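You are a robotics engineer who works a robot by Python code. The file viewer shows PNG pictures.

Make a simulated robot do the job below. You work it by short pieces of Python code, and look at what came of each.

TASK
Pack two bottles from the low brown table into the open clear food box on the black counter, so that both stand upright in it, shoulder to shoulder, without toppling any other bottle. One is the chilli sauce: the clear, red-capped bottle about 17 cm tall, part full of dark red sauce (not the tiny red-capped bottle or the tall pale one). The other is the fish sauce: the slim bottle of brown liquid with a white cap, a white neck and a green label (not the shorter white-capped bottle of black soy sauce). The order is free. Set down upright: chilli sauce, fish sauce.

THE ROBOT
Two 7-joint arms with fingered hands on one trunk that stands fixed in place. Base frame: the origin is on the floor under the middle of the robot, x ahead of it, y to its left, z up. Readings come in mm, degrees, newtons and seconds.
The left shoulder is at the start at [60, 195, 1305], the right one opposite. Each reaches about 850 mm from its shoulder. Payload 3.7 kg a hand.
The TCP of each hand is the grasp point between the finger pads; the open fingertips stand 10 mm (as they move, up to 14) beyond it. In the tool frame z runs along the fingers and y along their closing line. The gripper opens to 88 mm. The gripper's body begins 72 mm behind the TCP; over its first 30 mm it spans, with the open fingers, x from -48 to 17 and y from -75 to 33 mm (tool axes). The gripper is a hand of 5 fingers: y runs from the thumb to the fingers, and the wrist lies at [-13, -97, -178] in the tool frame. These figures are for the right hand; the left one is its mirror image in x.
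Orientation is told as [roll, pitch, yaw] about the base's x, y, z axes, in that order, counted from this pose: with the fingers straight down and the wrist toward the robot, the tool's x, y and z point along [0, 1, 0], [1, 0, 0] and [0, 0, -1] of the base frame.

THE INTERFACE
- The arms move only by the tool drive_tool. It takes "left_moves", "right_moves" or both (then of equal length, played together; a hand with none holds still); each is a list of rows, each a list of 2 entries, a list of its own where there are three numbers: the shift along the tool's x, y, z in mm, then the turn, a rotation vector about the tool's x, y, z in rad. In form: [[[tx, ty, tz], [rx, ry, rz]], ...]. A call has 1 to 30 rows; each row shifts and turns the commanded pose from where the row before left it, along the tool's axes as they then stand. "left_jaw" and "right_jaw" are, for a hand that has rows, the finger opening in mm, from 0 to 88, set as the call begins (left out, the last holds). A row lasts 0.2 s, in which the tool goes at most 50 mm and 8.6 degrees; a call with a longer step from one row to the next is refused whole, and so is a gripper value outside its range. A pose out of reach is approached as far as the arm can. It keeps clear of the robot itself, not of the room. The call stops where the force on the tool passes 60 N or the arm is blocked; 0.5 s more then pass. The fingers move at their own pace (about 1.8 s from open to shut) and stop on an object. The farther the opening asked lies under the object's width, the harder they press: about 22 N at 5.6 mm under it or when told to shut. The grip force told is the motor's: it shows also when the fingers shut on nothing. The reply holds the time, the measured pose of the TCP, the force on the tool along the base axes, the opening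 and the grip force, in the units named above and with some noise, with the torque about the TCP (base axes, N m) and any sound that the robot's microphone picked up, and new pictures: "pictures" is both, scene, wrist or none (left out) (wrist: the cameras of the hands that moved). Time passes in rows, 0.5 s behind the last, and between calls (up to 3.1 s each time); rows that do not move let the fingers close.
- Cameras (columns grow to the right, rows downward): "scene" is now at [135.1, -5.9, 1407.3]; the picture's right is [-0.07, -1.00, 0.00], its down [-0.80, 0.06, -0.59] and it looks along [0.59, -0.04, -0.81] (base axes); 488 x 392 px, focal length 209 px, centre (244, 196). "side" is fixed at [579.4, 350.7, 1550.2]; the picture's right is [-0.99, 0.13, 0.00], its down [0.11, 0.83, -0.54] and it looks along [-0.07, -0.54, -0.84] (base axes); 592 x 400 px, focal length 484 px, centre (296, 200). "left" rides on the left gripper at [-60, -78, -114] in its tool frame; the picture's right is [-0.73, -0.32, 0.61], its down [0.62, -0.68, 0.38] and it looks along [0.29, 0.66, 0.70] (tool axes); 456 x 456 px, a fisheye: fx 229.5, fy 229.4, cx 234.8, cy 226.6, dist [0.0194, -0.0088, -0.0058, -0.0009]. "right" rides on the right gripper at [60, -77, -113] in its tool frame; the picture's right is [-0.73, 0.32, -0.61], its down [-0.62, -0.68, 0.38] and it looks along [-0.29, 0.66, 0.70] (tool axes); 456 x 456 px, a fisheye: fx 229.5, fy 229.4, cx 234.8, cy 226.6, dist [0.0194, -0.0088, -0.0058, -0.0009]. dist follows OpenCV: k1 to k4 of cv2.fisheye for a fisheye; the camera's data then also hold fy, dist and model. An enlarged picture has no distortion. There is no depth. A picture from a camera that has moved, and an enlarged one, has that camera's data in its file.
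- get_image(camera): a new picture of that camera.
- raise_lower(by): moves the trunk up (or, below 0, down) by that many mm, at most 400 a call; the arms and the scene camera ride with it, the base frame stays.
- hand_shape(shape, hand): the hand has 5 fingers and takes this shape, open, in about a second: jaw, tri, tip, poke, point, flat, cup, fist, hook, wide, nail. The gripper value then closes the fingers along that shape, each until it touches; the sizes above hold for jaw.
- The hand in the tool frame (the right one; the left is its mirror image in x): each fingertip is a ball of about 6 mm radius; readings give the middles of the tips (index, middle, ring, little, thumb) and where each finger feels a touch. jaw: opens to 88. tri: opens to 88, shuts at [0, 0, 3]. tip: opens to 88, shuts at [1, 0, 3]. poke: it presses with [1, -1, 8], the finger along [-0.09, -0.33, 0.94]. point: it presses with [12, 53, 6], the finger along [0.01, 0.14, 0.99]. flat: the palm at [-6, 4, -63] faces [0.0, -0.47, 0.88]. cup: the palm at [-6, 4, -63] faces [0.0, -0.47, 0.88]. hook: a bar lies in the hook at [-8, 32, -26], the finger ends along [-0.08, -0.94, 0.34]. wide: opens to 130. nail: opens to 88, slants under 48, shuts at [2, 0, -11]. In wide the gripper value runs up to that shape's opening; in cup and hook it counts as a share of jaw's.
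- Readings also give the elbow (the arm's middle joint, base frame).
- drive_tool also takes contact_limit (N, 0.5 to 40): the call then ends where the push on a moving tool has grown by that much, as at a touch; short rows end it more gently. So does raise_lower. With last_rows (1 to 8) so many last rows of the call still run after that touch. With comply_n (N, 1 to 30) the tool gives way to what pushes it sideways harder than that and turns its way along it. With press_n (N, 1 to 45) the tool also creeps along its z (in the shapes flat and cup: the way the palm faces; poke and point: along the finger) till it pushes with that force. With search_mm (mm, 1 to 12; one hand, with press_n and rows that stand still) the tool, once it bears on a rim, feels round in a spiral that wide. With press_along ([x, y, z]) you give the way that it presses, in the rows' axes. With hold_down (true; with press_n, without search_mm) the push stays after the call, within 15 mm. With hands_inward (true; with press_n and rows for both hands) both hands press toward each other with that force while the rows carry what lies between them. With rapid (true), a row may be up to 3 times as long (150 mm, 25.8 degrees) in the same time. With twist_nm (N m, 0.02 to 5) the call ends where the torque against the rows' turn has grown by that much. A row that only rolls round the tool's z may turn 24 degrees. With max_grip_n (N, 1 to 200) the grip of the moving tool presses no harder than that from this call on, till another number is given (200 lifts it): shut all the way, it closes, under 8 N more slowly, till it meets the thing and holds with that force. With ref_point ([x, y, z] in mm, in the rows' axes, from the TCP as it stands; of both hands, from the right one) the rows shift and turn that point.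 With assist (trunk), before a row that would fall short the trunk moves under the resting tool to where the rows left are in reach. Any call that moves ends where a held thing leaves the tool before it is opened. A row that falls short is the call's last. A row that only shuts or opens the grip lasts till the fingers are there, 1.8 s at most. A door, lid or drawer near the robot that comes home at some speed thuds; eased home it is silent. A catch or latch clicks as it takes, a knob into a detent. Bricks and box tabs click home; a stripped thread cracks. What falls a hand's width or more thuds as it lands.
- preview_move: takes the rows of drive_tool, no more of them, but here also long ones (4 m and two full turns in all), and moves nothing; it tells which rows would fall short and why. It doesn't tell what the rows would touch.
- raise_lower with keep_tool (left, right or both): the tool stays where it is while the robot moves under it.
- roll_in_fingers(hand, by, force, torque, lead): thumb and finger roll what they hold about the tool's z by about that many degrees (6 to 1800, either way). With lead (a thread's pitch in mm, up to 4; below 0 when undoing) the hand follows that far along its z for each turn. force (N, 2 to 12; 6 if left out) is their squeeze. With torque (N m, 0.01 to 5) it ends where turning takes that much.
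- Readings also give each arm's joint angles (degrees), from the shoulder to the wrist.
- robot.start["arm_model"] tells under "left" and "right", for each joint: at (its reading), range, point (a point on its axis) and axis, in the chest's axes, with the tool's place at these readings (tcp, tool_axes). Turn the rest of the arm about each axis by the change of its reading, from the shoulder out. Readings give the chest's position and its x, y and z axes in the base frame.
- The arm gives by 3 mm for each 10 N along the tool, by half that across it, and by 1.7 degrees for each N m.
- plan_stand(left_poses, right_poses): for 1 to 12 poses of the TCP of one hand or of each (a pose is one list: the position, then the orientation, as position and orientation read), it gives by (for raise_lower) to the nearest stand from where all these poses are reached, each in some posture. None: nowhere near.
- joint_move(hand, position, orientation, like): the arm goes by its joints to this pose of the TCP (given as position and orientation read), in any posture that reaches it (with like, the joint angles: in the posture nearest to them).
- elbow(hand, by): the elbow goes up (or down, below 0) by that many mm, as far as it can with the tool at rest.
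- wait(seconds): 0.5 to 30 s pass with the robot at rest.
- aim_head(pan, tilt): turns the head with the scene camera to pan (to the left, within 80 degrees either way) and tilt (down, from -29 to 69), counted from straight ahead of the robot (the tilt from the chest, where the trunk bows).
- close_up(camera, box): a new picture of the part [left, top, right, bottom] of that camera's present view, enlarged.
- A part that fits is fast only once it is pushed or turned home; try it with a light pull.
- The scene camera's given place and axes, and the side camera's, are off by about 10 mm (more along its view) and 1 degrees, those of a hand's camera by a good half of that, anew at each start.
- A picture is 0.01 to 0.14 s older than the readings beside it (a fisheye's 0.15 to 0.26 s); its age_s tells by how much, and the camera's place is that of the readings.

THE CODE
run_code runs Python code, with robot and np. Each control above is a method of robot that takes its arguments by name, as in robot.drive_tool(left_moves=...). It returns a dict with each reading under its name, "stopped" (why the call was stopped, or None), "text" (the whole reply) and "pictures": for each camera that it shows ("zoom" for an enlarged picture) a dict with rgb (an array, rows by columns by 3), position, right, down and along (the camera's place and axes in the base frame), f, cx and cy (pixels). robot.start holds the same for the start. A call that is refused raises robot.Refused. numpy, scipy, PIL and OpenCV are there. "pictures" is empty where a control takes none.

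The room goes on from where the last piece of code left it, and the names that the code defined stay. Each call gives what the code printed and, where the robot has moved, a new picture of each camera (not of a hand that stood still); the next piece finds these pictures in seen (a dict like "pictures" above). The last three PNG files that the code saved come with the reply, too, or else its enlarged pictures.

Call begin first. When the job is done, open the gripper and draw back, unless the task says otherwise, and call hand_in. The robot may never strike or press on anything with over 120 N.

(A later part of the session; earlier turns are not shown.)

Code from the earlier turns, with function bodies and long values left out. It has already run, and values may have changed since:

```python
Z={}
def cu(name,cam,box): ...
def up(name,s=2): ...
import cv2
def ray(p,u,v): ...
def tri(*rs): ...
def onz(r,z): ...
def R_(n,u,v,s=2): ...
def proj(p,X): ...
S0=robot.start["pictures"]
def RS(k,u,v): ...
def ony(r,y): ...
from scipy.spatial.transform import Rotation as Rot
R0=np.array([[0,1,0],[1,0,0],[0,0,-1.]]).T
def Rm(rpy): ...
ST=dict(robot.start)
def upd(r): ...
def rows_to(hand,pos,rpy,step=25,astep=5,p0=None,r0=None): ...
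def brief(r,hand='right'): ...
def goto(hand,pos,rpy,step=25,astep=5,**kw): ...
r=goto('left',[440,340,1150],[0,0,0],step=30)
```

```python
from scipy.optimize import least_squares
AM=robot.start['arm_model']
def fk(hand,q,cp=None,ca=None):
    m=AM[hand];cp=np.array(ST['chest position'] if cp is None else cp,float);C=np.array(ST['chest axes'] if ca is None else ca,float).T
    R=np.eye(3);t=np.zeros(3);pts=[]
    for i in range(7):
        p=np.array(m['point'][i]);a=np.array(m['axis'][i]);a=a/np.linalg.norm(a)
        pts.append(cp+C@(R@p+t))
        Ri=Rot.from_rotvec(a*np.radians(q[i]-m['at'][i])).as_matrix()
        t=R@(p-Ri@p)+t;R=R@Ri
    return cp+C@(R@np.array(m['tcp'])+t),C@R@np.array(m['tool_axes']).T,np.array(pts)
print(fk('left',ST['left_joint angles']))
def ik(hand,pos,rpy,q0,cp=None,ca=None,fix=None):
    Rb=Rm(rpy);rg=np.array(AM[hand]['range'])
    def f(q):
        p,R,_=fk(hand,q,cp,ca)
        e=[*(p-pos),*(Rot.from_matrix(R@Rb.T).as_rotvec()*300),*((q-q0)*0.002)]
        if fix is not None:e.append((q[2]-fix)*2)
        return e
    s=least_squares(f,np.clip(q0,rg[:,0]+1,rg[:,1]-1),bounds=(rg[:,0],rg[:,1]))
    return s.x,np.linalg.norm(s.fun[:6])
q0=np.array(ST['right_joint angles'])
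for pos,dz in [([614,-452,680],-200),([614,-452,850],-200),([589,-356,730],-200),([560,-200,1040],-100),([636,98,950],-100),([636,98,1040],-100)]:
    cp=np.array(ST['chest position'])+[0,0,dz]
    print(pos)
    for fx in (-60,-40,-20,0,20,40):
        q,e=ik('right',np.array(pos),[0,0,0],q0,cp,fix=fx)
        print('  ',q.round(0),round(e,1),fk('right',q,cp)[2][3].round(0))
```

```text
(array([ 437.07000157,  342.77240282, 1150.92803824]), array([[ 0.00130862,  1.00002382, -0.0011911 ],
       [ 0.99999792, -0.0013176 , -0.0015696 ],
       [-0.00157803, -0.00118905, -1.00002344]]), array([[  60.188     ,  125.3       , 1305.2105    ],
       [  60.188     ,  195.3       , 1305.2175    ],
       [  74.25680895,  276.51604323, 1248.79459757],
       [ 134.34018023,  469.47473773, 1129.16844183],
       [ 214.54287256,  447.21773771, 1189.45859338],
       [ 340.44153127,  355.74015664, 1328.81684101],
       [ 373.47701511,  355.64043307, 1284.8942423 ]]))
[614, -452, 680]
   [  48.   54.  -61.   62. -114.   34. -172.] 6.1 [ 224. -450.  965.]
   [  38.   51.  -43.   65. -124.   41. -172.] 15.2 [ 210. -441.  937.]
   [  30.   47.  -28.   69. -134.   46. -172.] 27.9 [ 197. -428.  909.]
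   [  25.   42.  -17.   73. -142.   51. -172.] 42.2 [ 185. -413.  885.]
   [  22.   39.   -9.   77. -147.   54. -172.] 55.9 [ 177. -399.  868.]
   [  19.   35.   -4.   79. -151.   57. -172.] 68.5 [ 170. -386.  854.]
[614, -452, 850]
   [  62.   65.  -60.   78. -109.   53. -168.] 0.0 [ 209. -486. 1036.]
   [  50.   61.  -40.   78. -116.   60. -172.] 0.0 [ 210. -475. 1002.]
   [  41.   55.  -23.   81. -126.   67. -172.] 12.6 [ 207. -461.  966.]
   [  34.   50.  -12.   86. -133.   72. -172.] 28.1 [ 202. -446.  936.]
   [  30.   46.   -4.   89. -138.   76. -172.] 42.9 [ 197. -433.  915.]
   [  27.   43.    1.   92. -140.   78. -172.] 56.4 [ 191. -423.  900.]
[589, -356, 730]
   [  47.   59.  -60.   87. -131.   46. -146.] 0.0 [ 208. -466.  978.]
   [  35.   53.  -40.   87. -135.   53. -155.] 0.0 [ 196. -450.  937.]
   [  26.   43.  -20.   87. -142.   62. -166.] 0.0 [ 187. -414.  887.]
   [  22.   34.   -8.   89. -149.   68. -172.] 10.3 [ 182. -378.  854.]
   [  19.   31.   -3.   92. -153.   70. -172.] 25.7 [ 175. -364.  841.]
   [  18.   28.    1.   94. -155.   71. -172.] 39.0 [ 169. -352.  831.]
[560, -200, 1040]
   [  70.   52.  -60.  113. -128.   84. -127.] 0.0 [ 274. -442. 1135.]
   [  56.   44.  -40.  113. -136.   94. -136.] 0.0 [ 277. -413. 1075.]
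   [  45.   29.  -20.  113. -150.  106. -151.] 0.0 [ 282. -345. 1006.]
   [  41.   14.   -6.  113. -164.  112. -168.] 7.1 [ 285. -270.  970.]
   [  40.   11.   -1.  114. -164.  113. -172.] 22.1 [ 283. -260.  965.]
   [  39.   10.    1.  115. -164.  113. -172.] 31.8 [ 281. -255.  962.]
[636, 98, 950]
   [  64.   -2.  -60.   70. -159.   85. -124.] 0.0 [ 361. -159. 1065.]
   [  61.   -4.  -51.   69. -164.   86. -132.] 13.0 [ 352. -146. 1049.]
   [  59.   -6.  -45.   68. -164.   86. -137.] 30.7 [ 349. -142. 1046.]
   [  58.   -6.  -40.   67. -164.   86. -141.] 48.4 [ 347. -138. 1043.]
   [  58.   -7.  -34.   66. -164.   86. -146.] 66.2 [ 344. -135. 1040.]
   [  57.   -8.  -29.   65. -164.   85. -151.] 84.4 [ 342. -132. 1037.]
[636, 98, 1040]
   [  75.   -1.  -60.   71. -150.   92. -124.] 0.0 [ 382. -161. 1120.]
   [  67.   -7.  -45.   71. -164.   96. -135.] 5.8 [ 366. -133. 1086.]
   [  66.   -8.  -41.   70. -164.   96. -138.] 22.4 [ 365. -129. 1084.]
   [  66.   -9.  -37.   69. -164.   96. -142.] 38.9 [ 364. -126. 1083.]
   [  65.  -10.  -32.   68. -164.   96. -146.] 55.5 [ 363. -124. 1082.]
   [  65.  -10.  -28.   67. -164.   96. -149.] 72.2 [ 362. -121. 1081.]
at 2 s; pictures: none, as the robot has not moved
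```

```python
qf=np.array([12.6,40,0,114,40,-70,30.])
for pos,dz in [([500,-326,990],0),([520,-250,1020],0),([614,-452,680],-200),([614,-452,850],-200),([589,-356,730],-200),([560,-200,1040],-100),([636,98,950],-100),([636,98,1040],-100)]:
    cp=np.array(ST['chest position'])+[0,0,dz]
    print(pos)
    for fx in (-60,-40,-20,0,20):
        q,e=ik('right',np.array(pos),[0,0,0],qf,cp,fix=fx)
        print('  ',q.round(0),round(e,1),fk('right',q,cp)[2][3].round(0))
qa=np.array(ST['right_joint angles'])
qb,e=ik('right',np.array([520,-280,1020]),[0,0,0],qf,fix=-15)
print(qb.round(1),e)
for s in np.linspace(0,1,11):
    p,R,pts=fk('right',qa+(qb-qa)*s)
    print(round(s,1),p.round(0),'cam',(p+R@[60,-77,-113]).round(0),'elb',pts[3].round(0),'wr',pts[5].round(0))
```

```text
[500, -326, 990]
   [ 44.  74. -60. 115.  44. -54.  51.] 0.0 [ 151. -507. 1228.]
   [ 28.  69. -40. 115.  43. -59.  44.] 0.0 [ 141. -499. 1194.]
   [ 15.  60. -20. 115.  41. -67.  34.] 0.0 [ 128. -476. 1139.]
   [ 10.  38.  -0. 115.  33. -81.  15.] 0.0 [ 124. -401. 1051.]
   [ 15.   9.  20. 115.  16. -94. -14.] 0.0 [ 163. -255.  993.]
[520, -250, 1020]
   [ 51.  63. -60. 117.  41. -68.  55.] 0.0 [ 202. -478. 1201.]
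   [ 36.  56. -40. 117.  38. -75.  46.] 0.0 [ 191. -460. 1150.]
   [ 24.  43. -20. 117.  32. -85.  33.] 0.0 [ 179. -412. 1082.]
   [ 19.  18.  -0. 117.  17. -96.   8.] 0.0 [ 180. -298. 1011.]
   [ 24. -10.  20. 117.  -4. -99. -23.] 0.0 [ 208. -146. 1010.]
[614, -452, 680]
   [ 48.  54. -60.  60.  70. -35.   4.] 0.0 [ 228. -447.  964.]
   [ 39.  49. -40.  60.  61. -42.  -2.] 0.0 [ 219. -433.  934.]
   [ 33.  42. -20.  60.  51. -49.  -9.] 0.0 [ 217. -408.  901.]
   [ 31.  32.  -0.  60.  38. -57. -18.] 0.0 [ 224. -369.  872.]
   [ 33.  21.  20.  60.  24. -63. -31.] 0.0 [ 244. -321.  856.]
[614, -452, 850]
   [ 62.  65. -60.  78.  71. -53.  12.] 0.0 [ 209. -486. 1036.]
   [ 50.  61. -40.  78.  64. -60.   8.] 0.0 [ 210. -475. 1002.]
   [ 41.  52. -20.  78.  54. -69.   2.] 0.0 [ 216. -451.  959.]
   [ 38.  39.  -0.  78.  40. -80.  -8.] 0.0 [ 236. -405.  914.]
   [ 41.  23.  20.  78.  21. -89. -23.] 0.0 [ 273. -335.  889.]
[589, -356, 730]
   [ 47.  59. -60.  87.  49. -46.  34.] 0.0 [ 208. -466.  978.]
   [ 35.  53. -40.  87.  45. -53.  25.] 0.0 [ 196. -450.  937.]
   [ 26.  43. -20.  87.  38. -62.  14.] 0.0 [ 187. -414.  887.]
   [ 23.  27.  -0.  87.  28. -71.  -1.] 0.0 [ 192. -348.  839.]
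   [ 26.   9.  20.  87.  13. -78. -21.] 0.0 [ 218. -258.  818.]
[560, -200, 1040]
   [ 70.  52. -60. 113.  52. -84.  53.] 0.0 [ 274. -442. 1135.]
   [ 56.  44. -40. 113.  44. -94.  44.] 0.0 [ 277. -413. 1075.]
   [  45.   29.  -20.  113.   30. -106.   29.] 0.0 [ 282. -346. 1006.]
   [  40.    4.   -0.  113.    5. -114.    2.] 0.0 [ 289. -219.  963.]
   [  45.  -21.   20.  113.  -23. -110.  -27.] 0.0 [294. -85. 993.]
[636, 98, 950]
   [ 64.  -2. -60.  70.  21. -85.  56.] 0.0 [ 361. -159. 1064.]
   [ 54. -11. -40.  70.   2. -88.  41.] 0.0 [ 329. -115. 1023.]
   [ 46. -23. -20.  70. -19. -85.  26.] 0.1 [ 291.  -55. 1008.]
   [ 46. -23. -17.  70. -18. -84.  23.] 14.9 [ 292.  -57. 1008.]
   [ 46. -23. -13.  70. -17. -84.  20.] 30.0 [ 294.  -58. 1009.]
[636, 98, 1040]
   [ 75.  -1. -60.  71.  30. -92.  56.] 0.0 [ 382. -161. 1120.]
   [ 64. -10. -40.  71.   8. -97.  41.] 0.0 [ 356. -115. 1071.]
   [ 56. -23. -20.  71. -14. -96.  26.] 0.4 [ 321.  -55. 1050.]
   [ 56. -23. -17.  72. -14. -95.  23.] 15.2 [ 322.  -57. 1050.]
   [ 56. -23. -14.  71. -14. -95.  20.] 30.1 [ 323.  -58. 1051.]
[ 20.9  44.2 -15.  116.   34.4 -82.8  28.4] 2.4667607694326276e-05
0.0 [ 500. -327.  989.] cam [ 423. -267. 1102.] elb [ 125. -464. 1118.] wr [ 403. -340. 1167.]
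0.1 [ 516. -239. 1030.] cam [ 437. -242. 1157.] elb [ 128. -460. 1114.] wr [ 405. -335. 1170.]
0.2 [ 528. -183. 1104.] cam [ 452. -251. 1213.] elb [ 132. -456. 1110.] wr [ 407. -331. 1172.]
0.3 [ 542. -173. 1187.] cam [ 469. -289. 1246.] elb [ 136. -452. 1106.] wr [ 409. -326. 1175.]
0.4 [ 561. -206. 1251.] cam [ 485. -334. 1243.] elb [ 140. -448. 1103.] wr [ 411. -321. 1178.]
0.5 [ 585. -263. 1276.] cam [ 497. -363. 1209.] elb [ 144. -444. 1099.] wr [ 413. -317. 1181.]
0.6 [ 606. -319. 1254.] cam [ 498. -363. 1161.] elb [ 149. -439. 1096.] wr [ 415. -312. 1184.]
0.7 [ 615. -352. 1198.] cam [ 488. -334. 1122.] elb [ 153. -435. 1092.] wr [ 417. -307. 1187.]
0.8 [ 605. -353. 1126.] cam [ 471. -291. 1106.] elb [ 158. -431. 1089.] wr [ 419. -302. 1191.]
0.9 [ 572. -325. 1062.] cam [ 454. -250. 1114.] elb [ 162. -426. 1087.] wr [ 421. -297. 1194.]
1.0 [ 520. -280. 1020.] cam [ 443. -220. 1133.] elb [ 167. -421. 1084.] wr [ 423. -293. 1198.]
at 2 s; pictures: none, as the robot has not moved
```

```python
def rpy_of(R): return Rot.from_matrix(R@R0.T).as_euler('xyz',degrees=True)
try:
    r=upd(robot.joint_move(hand='right',position=[520,-280,1020],orientation=[0,0,0],like=[float(x) for x in qb]))
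    brief(r)
except robot.Refused as e:
    print('refused',e)
```

```text
t 6.9 stop None | {'position': [520.5, -279.9, 1020.2], 'orientation': [0.0, -0.1, -0.2], 'wrist_force': [-0.2, -0.4, -0.2], 'torque': [0.02, -0.01, 0.0], 'gripper_width': 88.0, 'grip_force': 0.3, 'joint angles': [20.8, 44.0, -15.0, 116.0, 34.0, -82.8, 28.5], 'elbow': [166.9, -420.6, 1080.2]}
at 7 s; pictures: scene, right, side
```

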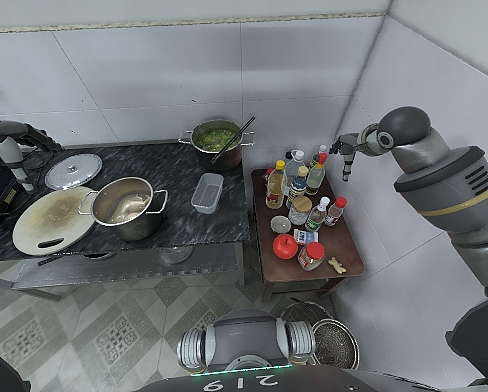

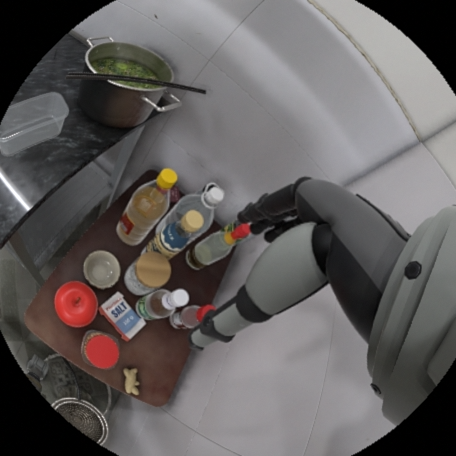

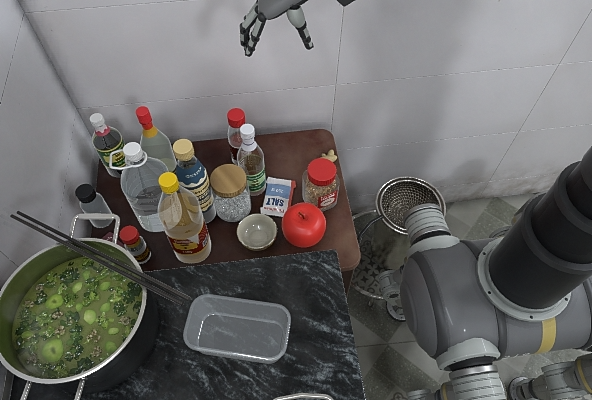

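```python
r=upd(robot.elbow(hand='right',by=-40));brief(r)
r=upd(robot.hand_shape(shape='tri',hand='right'));print(r['right_fingertips'])
VIEWS=[]
def snap(name,cam,X,half):
    # enlarged picture round a world point
    p=robot.get_image(camera=cam);upd(p);p=p['pictures'][cam]
    u,v=proj(p,X);H,W=p['rgb'].shape[:2]
    b=[int(max(0,u-half)),int(max(0,v-half*H/W)),int(min(W,u+half)),int(min(H,v+half*H/W))]
    r=robot.close_up(camera=cam,box=b);z=dict(r['pictures']['zoom']);z['cam']=cam
    if cam in('left','right'): z['tcp']=np.array(ST[cam+'_position']);z['R']=Rm(ST[cam+'_orientation'])
    z['chest']=np.array(ST['chest position'])
    Z[name]=z;up(name);return z
rows=rows_to('right',[600,50,1020],[0,0,0]);print(robot.preview_move(right_moves=rows)['text'])
```

```text
t 7.7 stop None | {'position': [520.0, -279.6, 1020.7], 'orientation': [0.1, -0.2, -0.1], 'wrist_force': [0.0, 0.3, 0.3], 'torque': [0.01, 0.0, -0.03], 'gripper_width': 88.0, 'grip_force': 0.0, 'joint angles': [18.4, 33.1, -5.4, 116.2, 28.3, -89.1, 18.3], 'elbow': [169.5, -376.9, 1049.6]}
[[7.4, 48.8, 2.7], [-6.4, 50.0, 3.0], [-21.0, -6.8, -40.8], [-30.4, -8.0, -47.4], [-0.2, -50.1, 1.1]]
every row is in reach
right fingertips at the last pose, as now bent (base frame): [[648.0, 58.0, 1018.0], [649.0, 44.0, 1017.0], [593.0, 29.0, 1062.0], [592.0, 19.0, 1067.0], [549.0, 50.0, 1019.0]]
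at 9 s; pictures: scene, side
```

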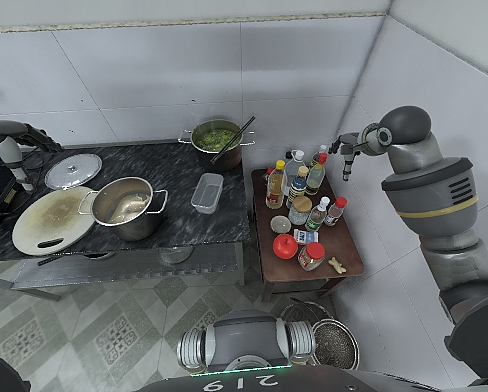

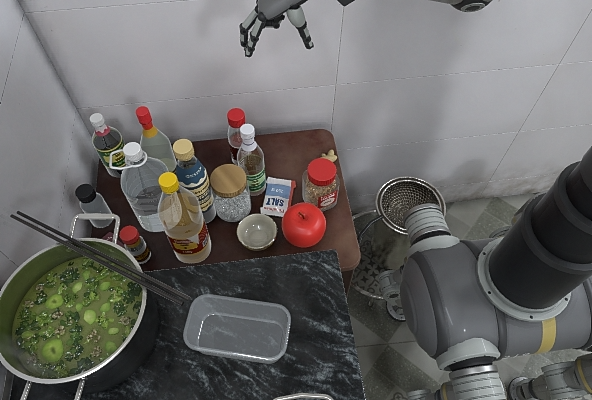

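```python
BOX=np.array([636,98,780.])
snap('s4','scene',BOX,40)
r=goto('right',[560,-70,980],[0,0,0],step=30)
snap('b1','right',BOX,70)
r=goto('right',[630,50,960],[0,0,0],step=25)
snap('b2','right',BOX,90)
```

```text
t 10.7 stop None | {'position': [559.2, -69.4, 979.5], 'orientation': [-0.3, -0.3, -0.2], 'wrist_force': [0.1, 0.1, -0.1], 'torque': [0.02, 0.0, -0.01], 'gripper_width': 86.4, 'grip_force': 0.1, 'joint angles': [30.5, 12.7, -32.6, 103.8, 5.6, -89.7, 34.3], 'elbow': [239.5, -253.7, 1030.0], "right joints allow a turn about the tool's z of": [80.0, -210.0]}
t 12.3 stop None | {'position': [629.5, 50.7, 960.7], 'orientation': [0.1, 0.4, 0.3], 'wrist_force': [0.4, -0.3, 0.7], 'torque': [-0.02, 0.04, 0.01], 'gripper_width': 86.4, 'grip_force': 0.0, 'joint angles': [46.2, -1.6, -44.1, 72.2, 4.6, -78.6, 43.0], 'elbow': [308.4, -167.1, 1082.1], "right joints allow a turn about the tool's z of": [60.0, -100.0]}
at 12 s; pictures: scene, right, side, s4.png, b1.png, b2.png
```

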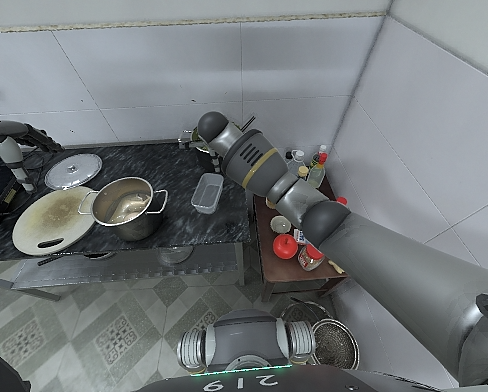

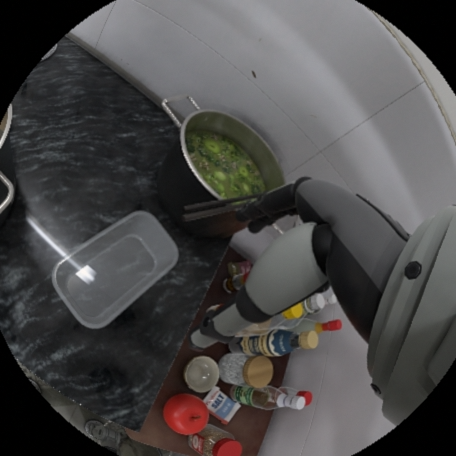

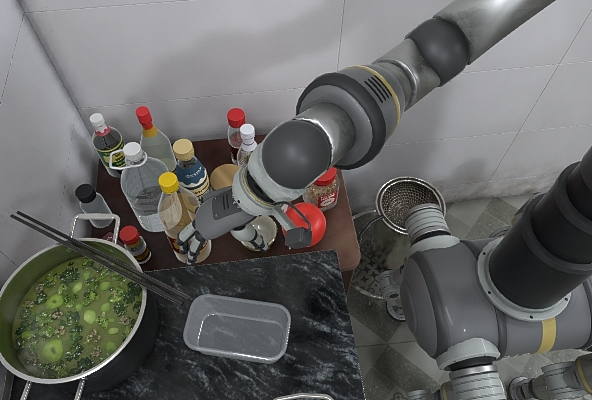

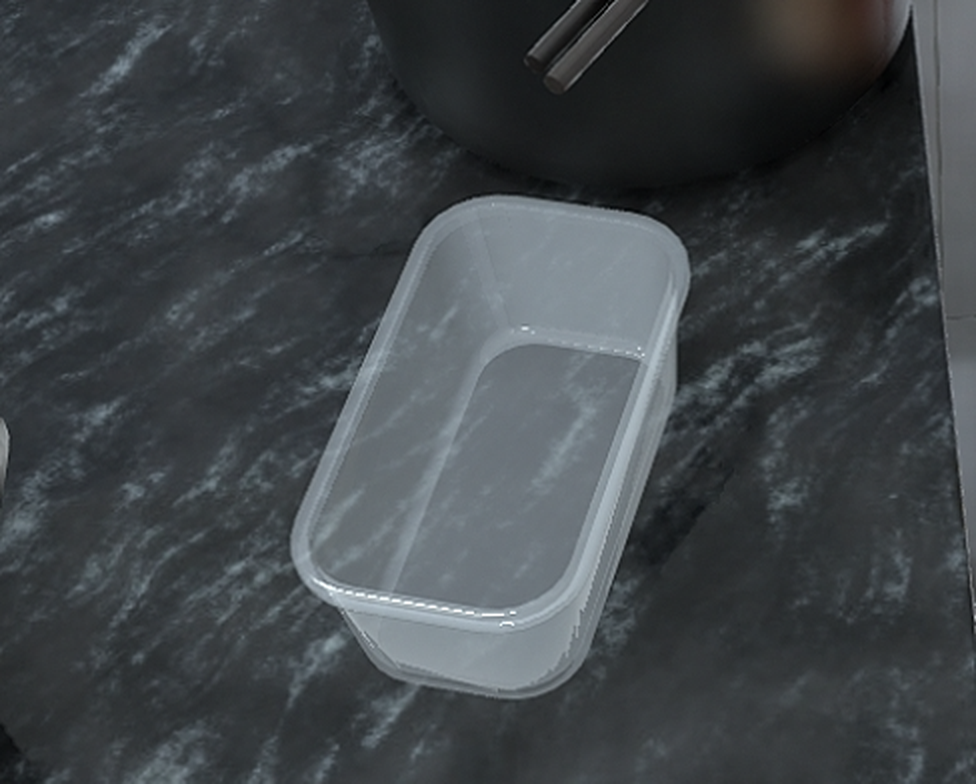

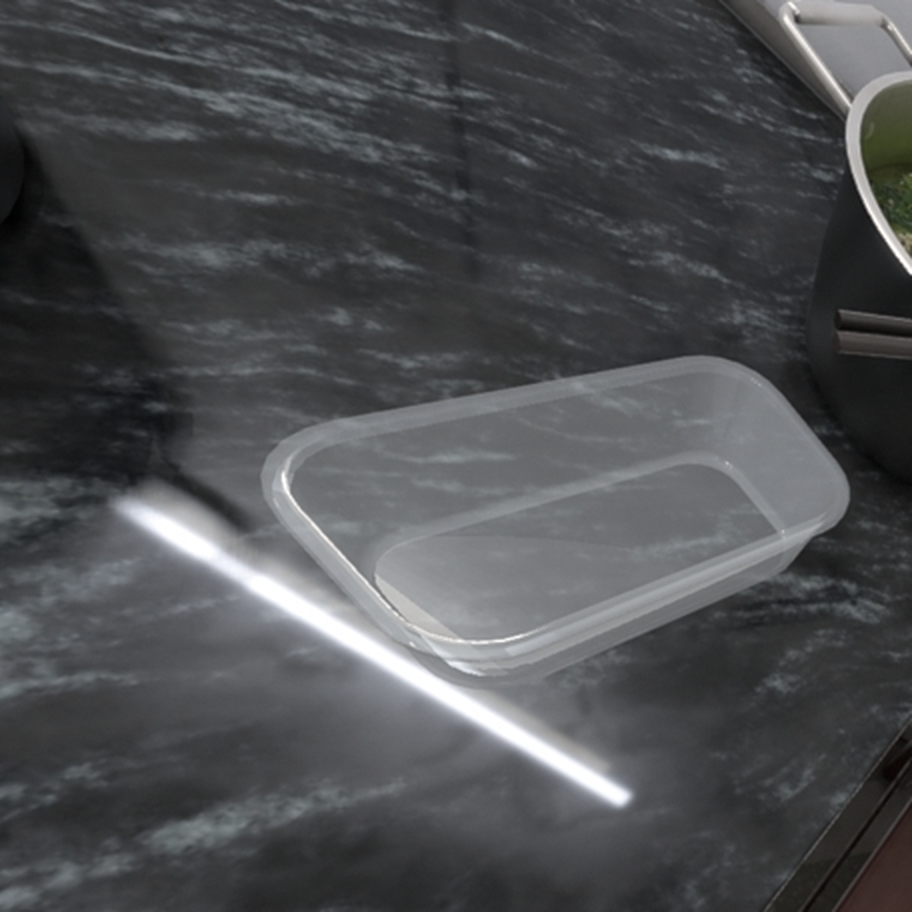

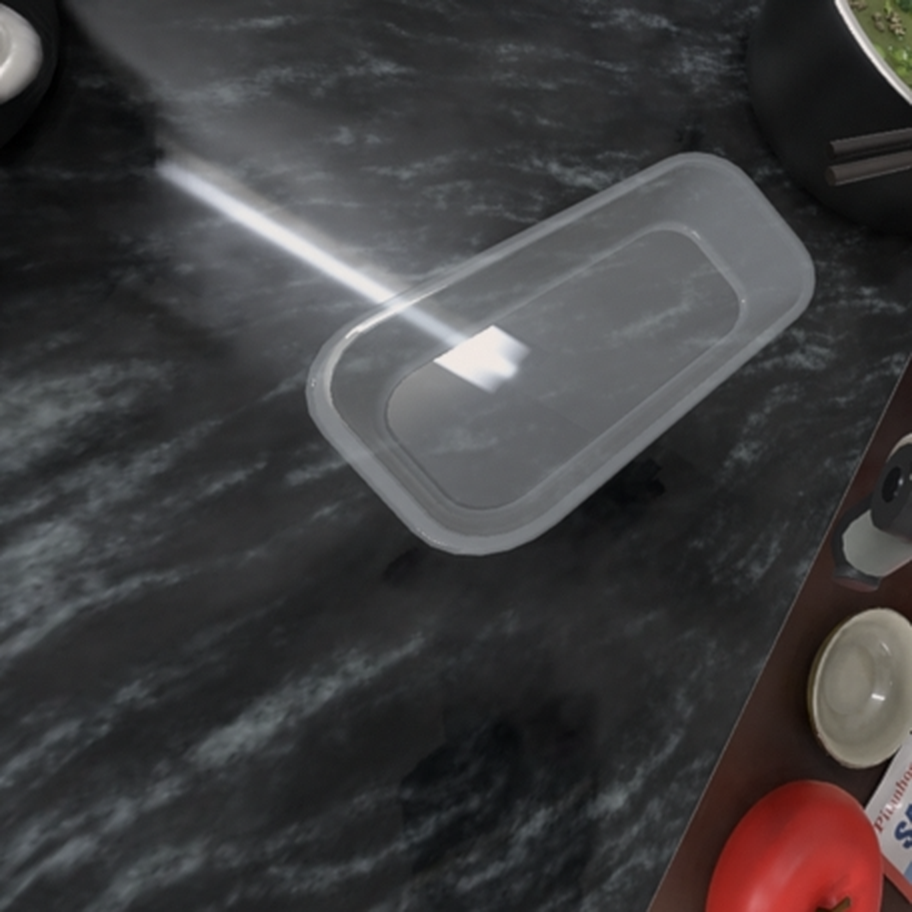

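```python
r=goto('right',[630,90,950],[0,0,45],step=25)
snap('b3','right',BOX,85)
r=goto('right',[560,20,930],[0,0,-25],step=25)
snap('b4','right',BOX,85)
r=goto('right',[540,-150,1000],[0,0,0],step=30)
snap('d4','side',BOX,110)
```

```text
t 14.5 stop None | {'position': [629.0, 88.7, 948.9], 'orientation': [0.3, -0.1, 45.0], 'wrist_force': [0.7, 0.1, 0.6], 'torque': [0.01, 0.0, -0.01], 'gripper_width': 86.4, 'grip_force': 0.1, 'joint angles': [51.1, 0.3, -46.4, 62.5, 37.1, -62.1, -5.1], 'elbow': [324.5, -176.8, 1105.9], "right joints allow a turn about the tool's z of": [90.0, -40.0]}
t 17.9 stop None | {'position': [560.7, 21.9, 930.3], 'orientation': [0.3, -0.2, -25.1], 'wrist_force': [-0.2, -0.2, 0.7], 'torque': [0.03, 0.0, 0.01], 'gripper_width': 86.4, 'grip_force': 0.0, 'joint angles': [35.0, -1.1, -45.6, 84.7, -12.2, -94.9, 66.4], 'elbow': [258.9, -167.0, 1037.6], "right joints allow a turn about the tool's z of": [60.0, -170.0]}
t 19.7 stop None | {'position': [538.9, -149.6, 1001.9], 'orientation': [-0.3, 0.3, 0.4], 'wrist_force': [-0.5, -0.5, -0.5], 'torque': [0.01, -0.01, -0.01], 'gripper_width': 86.4, 'grip_force': 0.0, 'joint angles': [30.5, 28.6, -31.5, 112.8, 19.3, -89.9, 37.1], 'elbow': [226.5, -342.1, 1054.6], "right joints allow a turn about the tool's z of": [90.0, -220.0]}
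at 20 s; pictures: scene, right, side, b3.png, b4.png, d4.png
```

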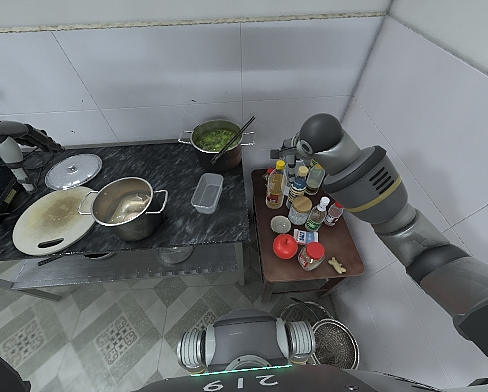

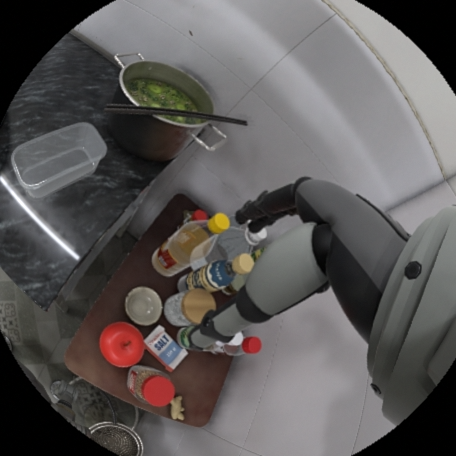

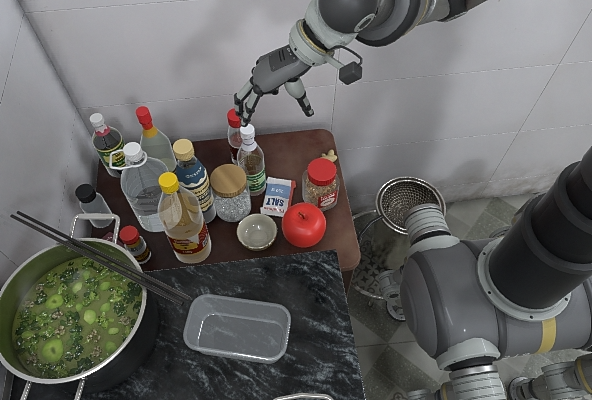

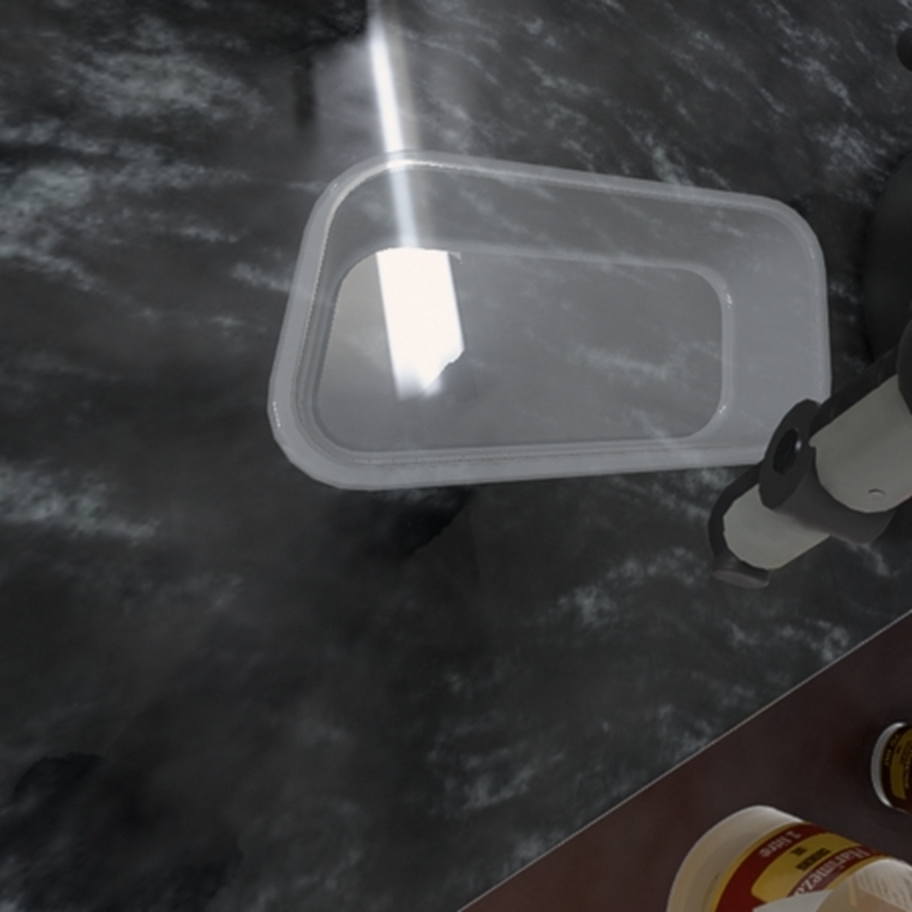

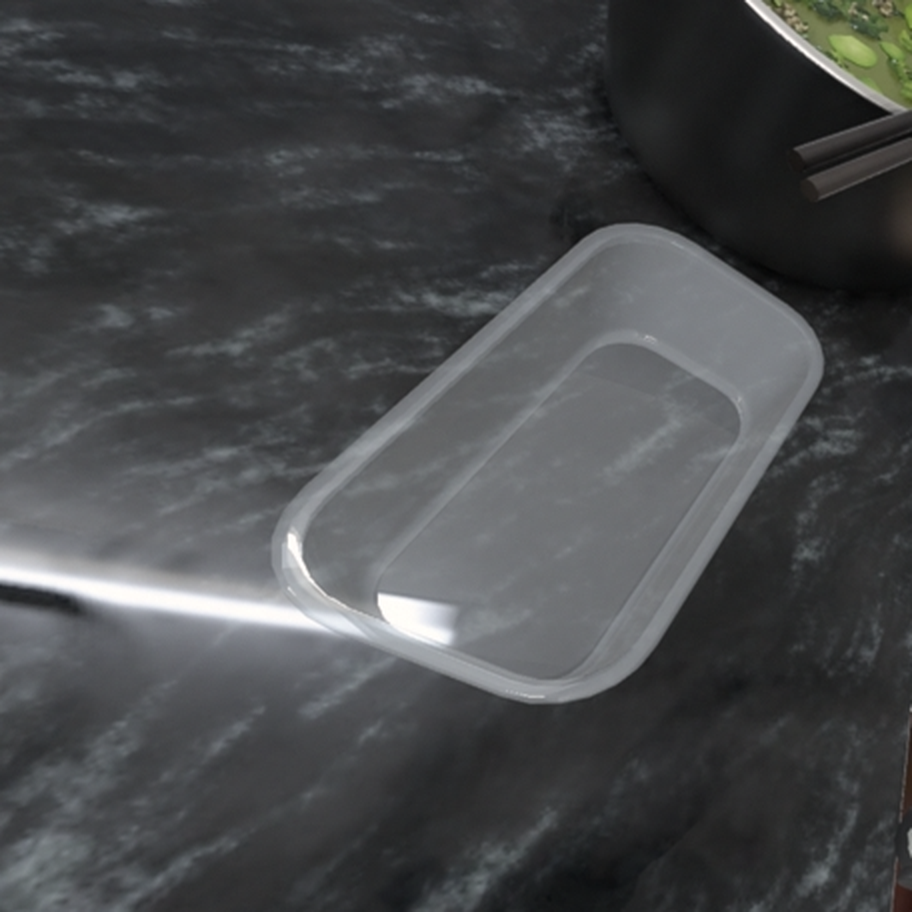

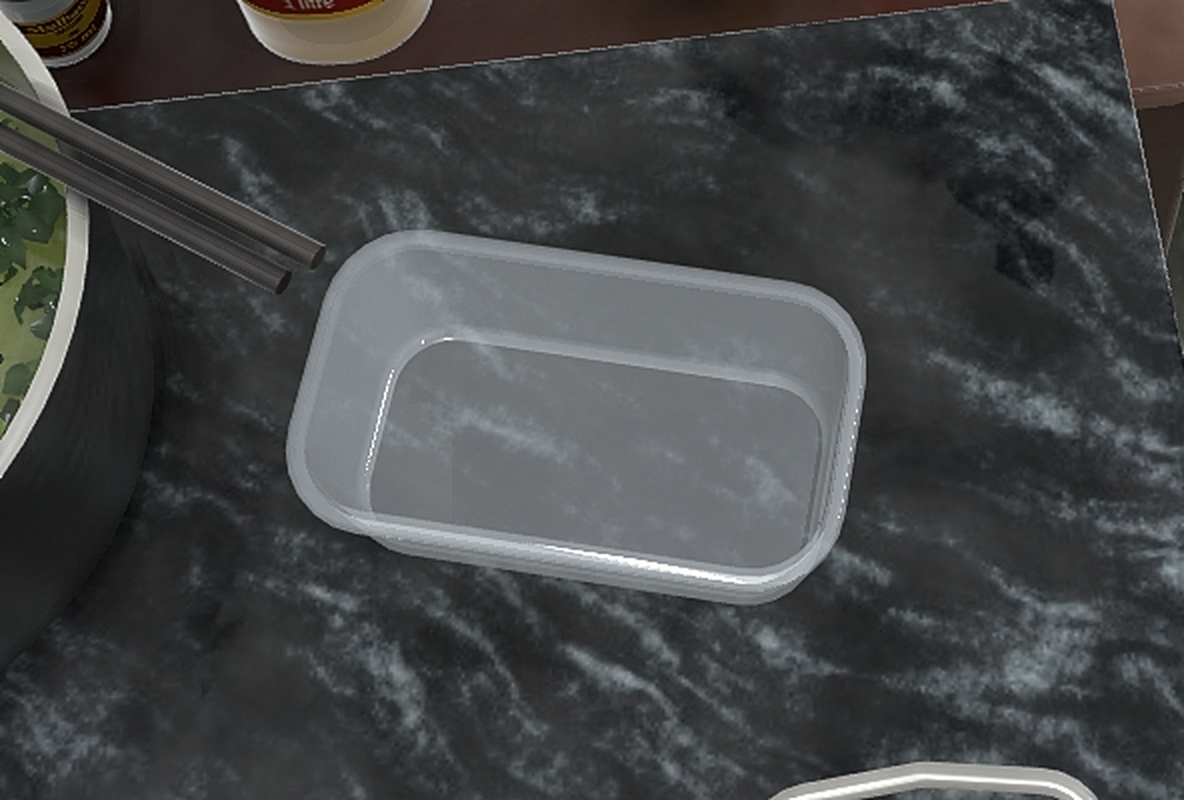

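```python
for n in Z:
    if 'cam' not in Z[n]: Z[n]['cam']={'s':'scene','d':'side','r':'right','l':'left'}[n[0]]
CAL={c:np.zeros(6) for c in ['scene','side','right','left']}
def cor(p,cal=None):
    c=(cal or CAL)[p['cam']]
    A=np.array([p['right'],p['down'],p['along']]).T
    A2=A@Rot.from_rotvec(np.radians(c[3:])).as_matrix()
    q=dict(p);q['position']=np.array(p['position'])+A@c[:3];q['right'],q['down'],q['along']=A2.T
    return q
def projN(p,X):
    q=np.array(X,float)-p['position'];c=q@np.array([p['right'],p['down'],p['along']]).T
    return np.stack([p['f']*c[...,0]/c[...,2]+p['cx']-0.5,p['f']*c[...,1]/c[...,2]+p['cy']-0.5],-1)
X0,X1,Y0,Y1,RES=430,820,-60,260,0.5
def ortho(p,z,ext=None,res=RES):
    x0,x1,y0,y1=ext or (X0,X1,Y0,Y1)
    xs=np.arange(x1,x0,-res);ys=np.arange(y1,y0,-res)
    G=np.stack([*np.meshgrid(xs,ys,indexing='ij'),np.full((len(xs),len(ys)),z)],-1)
    m=projN(p,G).astype(np.float32)
    return cv2.remap(p['rgb'],m[...,0],m[...,1],cv2.INTER_CUBIC),m
names=['d4','s4','l3','b1','b2','b3','b4']
ZC=740
sift=cv2.SIFT_create(contrastThreshold=0.015)
F={};ims=[]
for n in names:
    im,m=ortho(Z[n],ZC);g=cv2.createCLAHE(3,(6,6)).apply(cv2.cvtColor(im,cv2.COLOR_RGB2GRAY))
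    kp,de=sift.detectAndCompute(g,(im.sum(2)>0).astype(np.uint8));F[n]=(np.array([k.pt for k in kp]),de,m);ims.append(im)
M=[]
def samp(m,pts): return cv2.remap(m,pts[:,0].astype(np.float32)[None],pts[:,1].astype(np.float32)[None],cv2.INTER_LINEAR)[0]
for i,a in enumerate(names):
    for b in names[i+1:]:
        ms=[x for x,y in cv2.BFMatcher().knnMatch(F[a][1],F[b][1],k=2) if x.distance<0.8*y.distance]
        pa=F[a][0][[x.queryIdx for x in ms]];pb=F[b][0][[x.trainIdx for x in ms]]
        k=np.linalg.norm(pa-pb,axis=1)<90;pa=pa[k];pb=pb[k]
        if len(pa)<8: continue
        H,inl=cv2.findHomography(pa,pb,cv2.RANSAC,2.0);inl=inl[:,0]>0
        print(a,b,len(pa),inl.sum(),np.median(pb[inl]-pa[inl],0)*RES)
        if inl.sum()>=12: M.append((a,b,samp(F[a][2],pa[inl]),samp(F[b][2],pb[inl])))
```

```text
d4 s4 688 676 [-1.2665329  18.98342896]
d4 l3 432 416 [-6.98841858 -1.98661804]
d4 b1 292 287 [-11.20605469  -0.61859131]
d4 b2 730 717 [-15.93104553  -0.35812378]
d4 b3 473 461 [-9.08776855  1.45687866]
d4 b4 534 524 [-3.84077454  0.84336853]
s4 l3 978 924 [-13.7048912 -22.9828186]
s4 b1 676 635 [-13.37911606 -21.92634583]
s4 b2 536 519 [-14.85165405 -20.07557678]
s4 b3 674 651 [-11.06535339 -18.23623657]
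s4 b4 964 924 [ -3.58870697 -24.43336105]
l3 b1 475 446 [2.35860062 1.16027832]
l3 b2 439 423 [-5.79504395  2.00485229]
l3 b3 539 506 [0.40673065 4.74736786]
l3 b4 671 652 [10.49453354  1.86905289]
b1 b2 527 516 [-4.47176361  0.10456848]
b1 b3 538 505 [0.99643707 4.09797668]
b1 b4 646 623 [ 8.59987259 -1.15457153]
b2 b3 805 758 [5.8425293  3.54123878]
b2 b4 823 796 [12.57780647  1.46537018]
b3 b4 715 683 [ 6.96508789 -4.748909  ]
at 20 s; pictures: none, as the robot has not moved
```

```python
PTS={'chilli':[('s2',727/2,229/2),('d2',447/2,108/2),('r2',762/2,437/2)],
'fish':[('s2',495/2,218/2),('d2',533/2,222/2),('r2',526/2,266/2)],
'jar':[('s2',178/2,263/2),('d2',388/2,597/2),('r2',314/2,85/2)],
'chop1':[('s4',555/2,84/2),('d4',317/2,256/2),('l3',208/2,60/2),('b4',811/2,190/2),('b2',833/2,176/2)],
'chop2':[('s4',535/2,62/2),('d4',283/2,281/2),('l3',172/2,55/2),('b4',798/2,161/2)]}
for n,a,b,c in [('oyster',(239,87),(239,120),(314,138)),('oil',(182,71),(208,189),(269,65)),('water',(231,47),(132,126),(350,105)),('pale',(292,51),(153,45),(397,158)),('season',(270,290),(532,168),(111,387))]:
    PTS[n]=[('s1',*a),('d1',*b),('r1',*c)]
def raysN(p,uv):
    d=((uv[:,0:1]+0.5-p['cx'])/p['f'])*p['right']+((uv[:,1:2]+0.5-p['cy'])/p['f'])*p['down']+p['along']
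    return d
def onzN(p,uv,z):
    d=raysN(p,uv);return p['position']+d*((z-p['position'][2])/d[:,2:3])
cams=['scene','side','right','left']
def bundle():
    hv=sorted({n for n in Z if Z[n]['cam']=='right' and (n in names or any(n==o[0] for v in PTS.values() for o in v)) and n not in('r1','r2')})
    def unpack(x):
        cal={c:x[6*i:6*i+6] for i,c in enumerate(cams)};P={}
        for n in Z:
            c=dict(cal)
            if n in hv: j=25+6*hv.index(n);c['right']=cal['right']+x[j:j+6]
            P[n]=cor(Z[n],c)
        return cal,P
    def f(x):
        cal,P=unpack(x);e=[]
        for a,b,ua,ub in M:
            s=max(1,len(ua)//40)
            e.append(((onzN(P[a],ua[::s],x[24])-onzN(P[b],ub[::s],x[24]))[:,:2]/1.0).ravel())
        for k,v in PTS.items():
            rs=[ray(P[n],u,w) for n,u,w in v]
            A=np.zeros((3,3));b=np.zeros(3)
            for o,d in rs: Mx=np.eye(3)-np.outer(d,d);A+=Mx;b+=Mx@o
            X=np.linalg.solve(A,b)
            for o,d in rs: e.append(np.cross(X-o,d)/0.7)
        for c in cams: e.append(cal[c]/(np.array([8,8,12,.8,.8,.8]) if c in('scene','side') else np.array([4,4,6,.5,.5,.5])))
        e.append(x[25:]/np.tile([.5,.5,.5,.1,.1,.1],len(hv)))
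        return np.concatenate(e)
    x=np.zeros(25+6*len(hv));x[24]=740
    s=least_squares(f,x,loss='soft_l1')
    cal,P=unpack(s.x)
    sd=np.sqrt(np.diag(np.linalg.inv(s.jac.T@s.jac)))
    print('rms',np.sqrt(np.mean(s.fun**2)),'counter',s.x[24],sd[24])
    for i,c in enumerate(cams):print(c,cal[c].round(2),sd[6*i:6*i+6].round(2))
    print(dict(zip(hv,s.x[25:].reshape(-1,6).round(2).tolist())))
    for k,v in PTS.items():print(k,tri(*[ray(P[n],u,w) for n,u,w in v]))
    return cal,P,s.x[24]
CAL,P,ZC=bundle()
```

```text
rms 0.5798874886130283 counter 746.9158879072684 4.5643761085768535
scene [ -0.08 -11.33  -7.63   0.18  -0.5    0.83] [1.8  2.94 3.81 0.1  0.14 0.12]
side [-1.44 -0.11 -4.06 -0.27  0.43  0.02] [2.61 2.87 4.04 0.11 0.17 0.15]
right [ 3.35  3.62 -3.37  0.29 -0.01  0.27] [2.67 1.93 3.23 0.16 0.12 0.13]
left [ 4.18  0.27  9.96 -0.1   0.21  0.01] [2.83 1.94 3.2  0.15 0.14 0.12]
{'b1': [-0.36, 0.81, 0.06, -0.11, -0.08, -0.09], 'b2': [3.6, 5.13, -0.18, 0.03, 0.02, -0.08], 'b3': [0.07, -0.44, 0.08, -0.29, 0.07, 0.88], 'b4': [-0.65, -0.38, 0.09, 0.96, -0.79, -1.12]}
chilli (array([ 610.5, -443.9,  698.5]), [0.4, 0.2, 0.6])
fish (array([ 587.8, -351. ,  748.2]), [0.7, 0.5, 1.1])
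jar (array([ 642.4, -294.3,  652.4]), [0.3, 0.3, 0.5])
chop1 (array([697.4,  75. , 876.5]), [0.3, 0.2, 0.1, 0.1, 0.3])
chop2 (array([706.5,  80.9, 876.8]), [0.1, 0.1, 0.1, 0.2])
oyster (array([ 719.5, -286.6,  787.2]), [1.1, 0.3, 0.9])
oil (array([ 743.9, -194.4,  807.3]), [1.4, 0.2, 1.3])
water (array([ 822.2, -298.3,  780.6]), [0.6, 0.2, 0.4])
pale (array([ 805.7, -402.3,  779. ]), [1.2, 0.6, 1.0])
season (array([ 427.2, -290.1,  652.4]), [0.4, 0.4, 0.5])
at 20 s; pictures: none, as the robot has not moved
```

```python
def settle(s=1.0):
    r=upd(robot.wait(seconds=s));return r
def snapq(name,cam,X,half):
    z=snap(name,cam,X,half);return z
r=goto('right',[560,-70,980],[0,0,0],step=30);brief(settle())
snap('b1','right',BOX,70)
r=goto('right',[560,20,930],[0,0,-25],step=25);brief(settle())
snap('b4','right',BOX,85)
r=goto('right',[630,50,960],[0,0,0],step=25);brief(settle())
snap('b2','right',BOX,90)
r=goto('right',[630,90,950],[0,0,45],step=25);brief(settle())
snap('b3','right',BOX,85)
r=goto('right',[560,0,960],[0,-25,10],step=25);brief(settle())
snap('b5','right',BOX,85)
r=goto('right',[540,-150,1000],[0,0,0],step=30)
PTS['chop1']=PTS['chop1'][:3];PTS['chop2']=PTS['chop2'][:3]
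names=['d4','s4','l3','b1','b2','b3','b4','b5']
def match():
    F={};M=[]
    for n in names:
        im,m=ortho(cor(Z[n]),ZC);g=cv2.createCLAHE(3,(6,6)).apply(cv2.cvtColor(im,cv2.COLOR_RGB2GRAY))
        kp,de=sift.detectAndCompute(g,(im.sum(2)>0).astype(np.uint8));F[n]=(np.array([k.pt for k in kp]),de,m)
    for i,a in enumerate(names):
        for b in names[i+1:]:
            ms=[x for x,y in cv2.BFMatcher().knnMatch(F[a][1],F[b][1],k=2) if x.distance<0.8*y.distance]
            pa=F[a][0][[x.queryIdx for x in ms]];pb=F[b][0][[x.trainIdx for x in ms]]
            k=np.linalg.norm(pa-pb,axis=1)<90;pa=pa[k];pb=pb[k]
            if len(pa)<8: continue
            H,inl=cv2.findHomography(pa,pb,cv2.RANSAC,2.0);inl=inl[:,0]>0
            if inl.sum()>=12: M.append((a,b,samp(F[a][2],pa[inl]),samp(F[b][2],pb[inl])))
    return M
M=match();CAL,P,ZC=bundle()
```

```text
t 20.8 stop None | {'position': [561.4, -69.6, 979.9], 'orientation': [0.1, -0.2, -0.4], 'wrist_force': [0.2, -0.2, -0.3], 'torque': [0.02, 0.0, 0.02], 'gripper_width': 86.4, 'grip_force': 0.2, 'joint angles': [34.3, 17.4, -38.7, 103.2, 10.2, -88.4, 40.9], 'elbow': [254.5, -274.5, 1045.5], "right joints allow a turn about the tool's z of": [80.0, -210.0]}
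t 21.8 stop None | {'position': [561.4, -69.9, 979.9], 'orientation': [0.2, -0.3, -0.4], 'wrist_force': [-0.2, -0.6, 0.1], 'mean force': [0.32, -0.14, -0.03], 'torque': [0.01, 0.02, 0.0], 'gripper_width': 86.4, 'grip_force': 0.1, 'joint angles': [34.2, 17.5, -38.7, 103.3, 10.2, -88.3, 40.9], 'elbow': [252.6, -275.7, 1044.2]}
t 23.2 stop None | {'position': [559.7, 18.8, 928.7], 'orientation': [-0.1, 0.0, -25.0], 'wrist_force': [0.1, 0.3, 0.2], 'torque': [0.0, -0.01, 0.01], 'gripper_width': 86.4, 'grip_force': 0.0, 'joint angles': [34.9, -1.0, -45.5, 84.5, -12.0, -94.9, 66.2], 'elbow': [260.4, -168.0, 1038.6], "right joints allow a turn about the tool's z of": [60.0, -170.0]}
t 24.2 stop None | {'position': [559.8, 18.3, 928.7], 'orientation': [-0.2, 0.0, -24.9], 'wrist_force': [0.3, 1.0, -0.1], 'mean force': [0.04, -0.18, 0.09], 'torque': [0.02, 0.01, 0.01], 'gripper_width': 86.4, 'grip_force': 0.0, 'joint angles': [34.9, -0.9, -45.5, 84.6, -11.9, -94.8, 66.0], 'elbow': [260.4, -168.0, 1038.6]}
t 25.6 stop None | {'position': [633.0, 50.8, 961.0], 'orientation': [0.2, 0.3, 0.0], 'wrist_force': [-0.8, -0.6, 0.0], 'torque': [0.03, -0.02, 0.0], 'gripper_width': 86.4, 'grip_force': 0.1, 'joint angles': [46.3, -2.1, -43.9, 71.5, 4.0, -78.3, 43.2], 'elbow': [306.7, -163.7, 1084.0], "right joints allow a turn about the tool's z of": [60.0, -100.0]}
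t 26.6 stop None | {'position': [632.8, 50.4, 960.6], 'orientation': [0.3, 0.3, 0.0], 'wrist_force': [0.3, 1.1, -1.2], 'mean force': [0.07, 0.01, -0.12], 'torque': [0.01, -0.01, 0.02], 'gripper_width': 86.4, 'grip_force': 0.1, 'joint angles': [46.2, -2.0, -43.9, 71.6, 3.9, -78.3, 43.3], 'elbow': [306.4, -161.9, 1080.1]}
t 29.0 stop None | {'position': [628.2, 88.8, 951.0], 'orientation': [-0.4, 0.0, 44.9], 'wrist_force': [-0.4, -0.1, -0.6], 'torque': [-0.01, 0.01, -0.04], 'gripper_width': 86.4, 'grip_force': 0.1, 'joint angles': [50.9, 0.4, -46.5, 63.3, 36.5, -62.6, -4.7], 'elbow': [325.9, -173.6, 1104.6], "right joints allow a turn about the tool's z of": [90.0, -50.0]}
t 30.0 stop None | {'position': [628.0, 88.4, 950.8], 'orientation': [-0.2, 0.0, 44.9], 'wrist_force': [1.1, -0.5, 0.6], 'mean force': [-0.25, -0.11, 0.12], 'torque': [-0.02, -0.02, -0.03], 'gripper_width': 86.4, 'grip_force': 0.1, 'joint angles': [50.9, 0.4, -46.5, 63.4, 36.4, -62.6, -4.5], 'elbow': [325.9, -173.6, 1104.6]}
t 32.3 stop None | {'position': [559.2, 1.1, 958.0], 'orientation': [0.1, -24.9, 10.1], 'wrist_force': [0.9, 0.4, 0.4], 'torque': [-0.05, 0.03, -0.01], 'gripper_width': 86.4, 'grip_force': 0.1, 'joint angles': [20.9, 12.6, -41.6, 105.0, -14.5, -59.5, 40.6], 'elbow': [190.6, -248.6, 1000.9], "right joints allow a turn about the tool's z of": [80.0, -260.0]}
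t 33.3 stop None | {'position': [559.3, 1.6, 958.1], 'orientation': [0.0, -24.9, 10.2], 'wrist_force': [0.4, -0.7, 0.5], 'mean force': [0.02, 0.17, -0.03], 'torque': [-0.01, 0.08, -0.02], 'gripper_width': 86.4, 'grip_force': 0.1, 'joint angles': [21.0, 12.6, -41.7, 104.9, -14.4, -59.5, 40.5], 'elbow': [187.1, -249.2, 1003.3]}
t 35.0 stop None | {'position': [539.9, -151.7, 1001.9], 'orientation': [-0.1, -0.2, -0.2], 'wrist_force': [0.0, -0.6, 0.1], 'torque': [0.01, 0.02, 0.01], 'gripper_width': 86.4, 'grip_force': 0.1, 'joint angles': [27.5, 24.3, -26.2, 113.2, 15.8, -91.3, 32.2], 'elbow': [218.6, -319.8, 1037.3], "right joints allow a turn about the tool's z of": [90.0, -220.0]}
rms 0.23556898693030281 counter 752.2422005596327 1.478244408829573
scene [ -2.07 -12.78  -7.93   0.22  -0.64   0.73] [1.62 1.56 1.66 0.09 0.12 0.08]
side [ 0.68 -0.22 -5.68 -0.33  0.34 -0.12] [2.3  1.9  1.94 0.11 0.14 0.12]
right [ 2.24  0.4  -5.46  0.54 -0.13  0.32] [1.11 0.87 1.13 0.11 0.09 0.08]
left [ 0.3   1.66  8.21 -0.12  0.11 -0.11] [1.22 1.13 1.28 0.13 0.12 0.09]
{'b1': [-0.67, -0.24, 0.0, 0.02, -0.03, -0.11], 'b2': [-0.21, 0.01, 0.17, 0.02, -0.05, -0.02], 'b3': [0.08, 0.03, -0.05, -0.05, -0.02, -0.04], 'b4': [0.23, 0.08, 0.08, 0.03, 0.0, 0.02], 'b5': [0.21, 0.23, 0.0, -0.02, 0.03, 0.02]}
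chilli (array([ 610.6, -437.2,  703.9]), [0.5, 0.1, 0.5])
fish (array([ 587.8, -345.3,  753.2]), [0.7, 0.5, 1.1])
jar (array([ 642.1, -288.5,  658.2]), [0.3, 0.2, 0.4])
chop1 (array([695.6,  78.5, 881.1]), [0.2, 0.2, 0.2])
chop2 (array([704.8,  84.5, 881.5]), [0.0, 0.1, 0.1])
oyster (array([ 718.7, -281. ,  791.9]), [1.1, 0.3, 0.9])
oil (array([ 742.8, -189.4,  811.9]), [1.4, 0.3, 1.2])
water (array([ 821. , -292.4,  785.4]), [0.5, 0.2, 0.4])
pale (array([ 804.8, -395.8,  783.7]), [1.1, 0.6, 0.9])
season (array([ 428.2, -285. ,  657.9]), [0.3, 0.2, 0.2])
at 35 s; pictures: scene, side, b2.png, b3.png, b5.png
```

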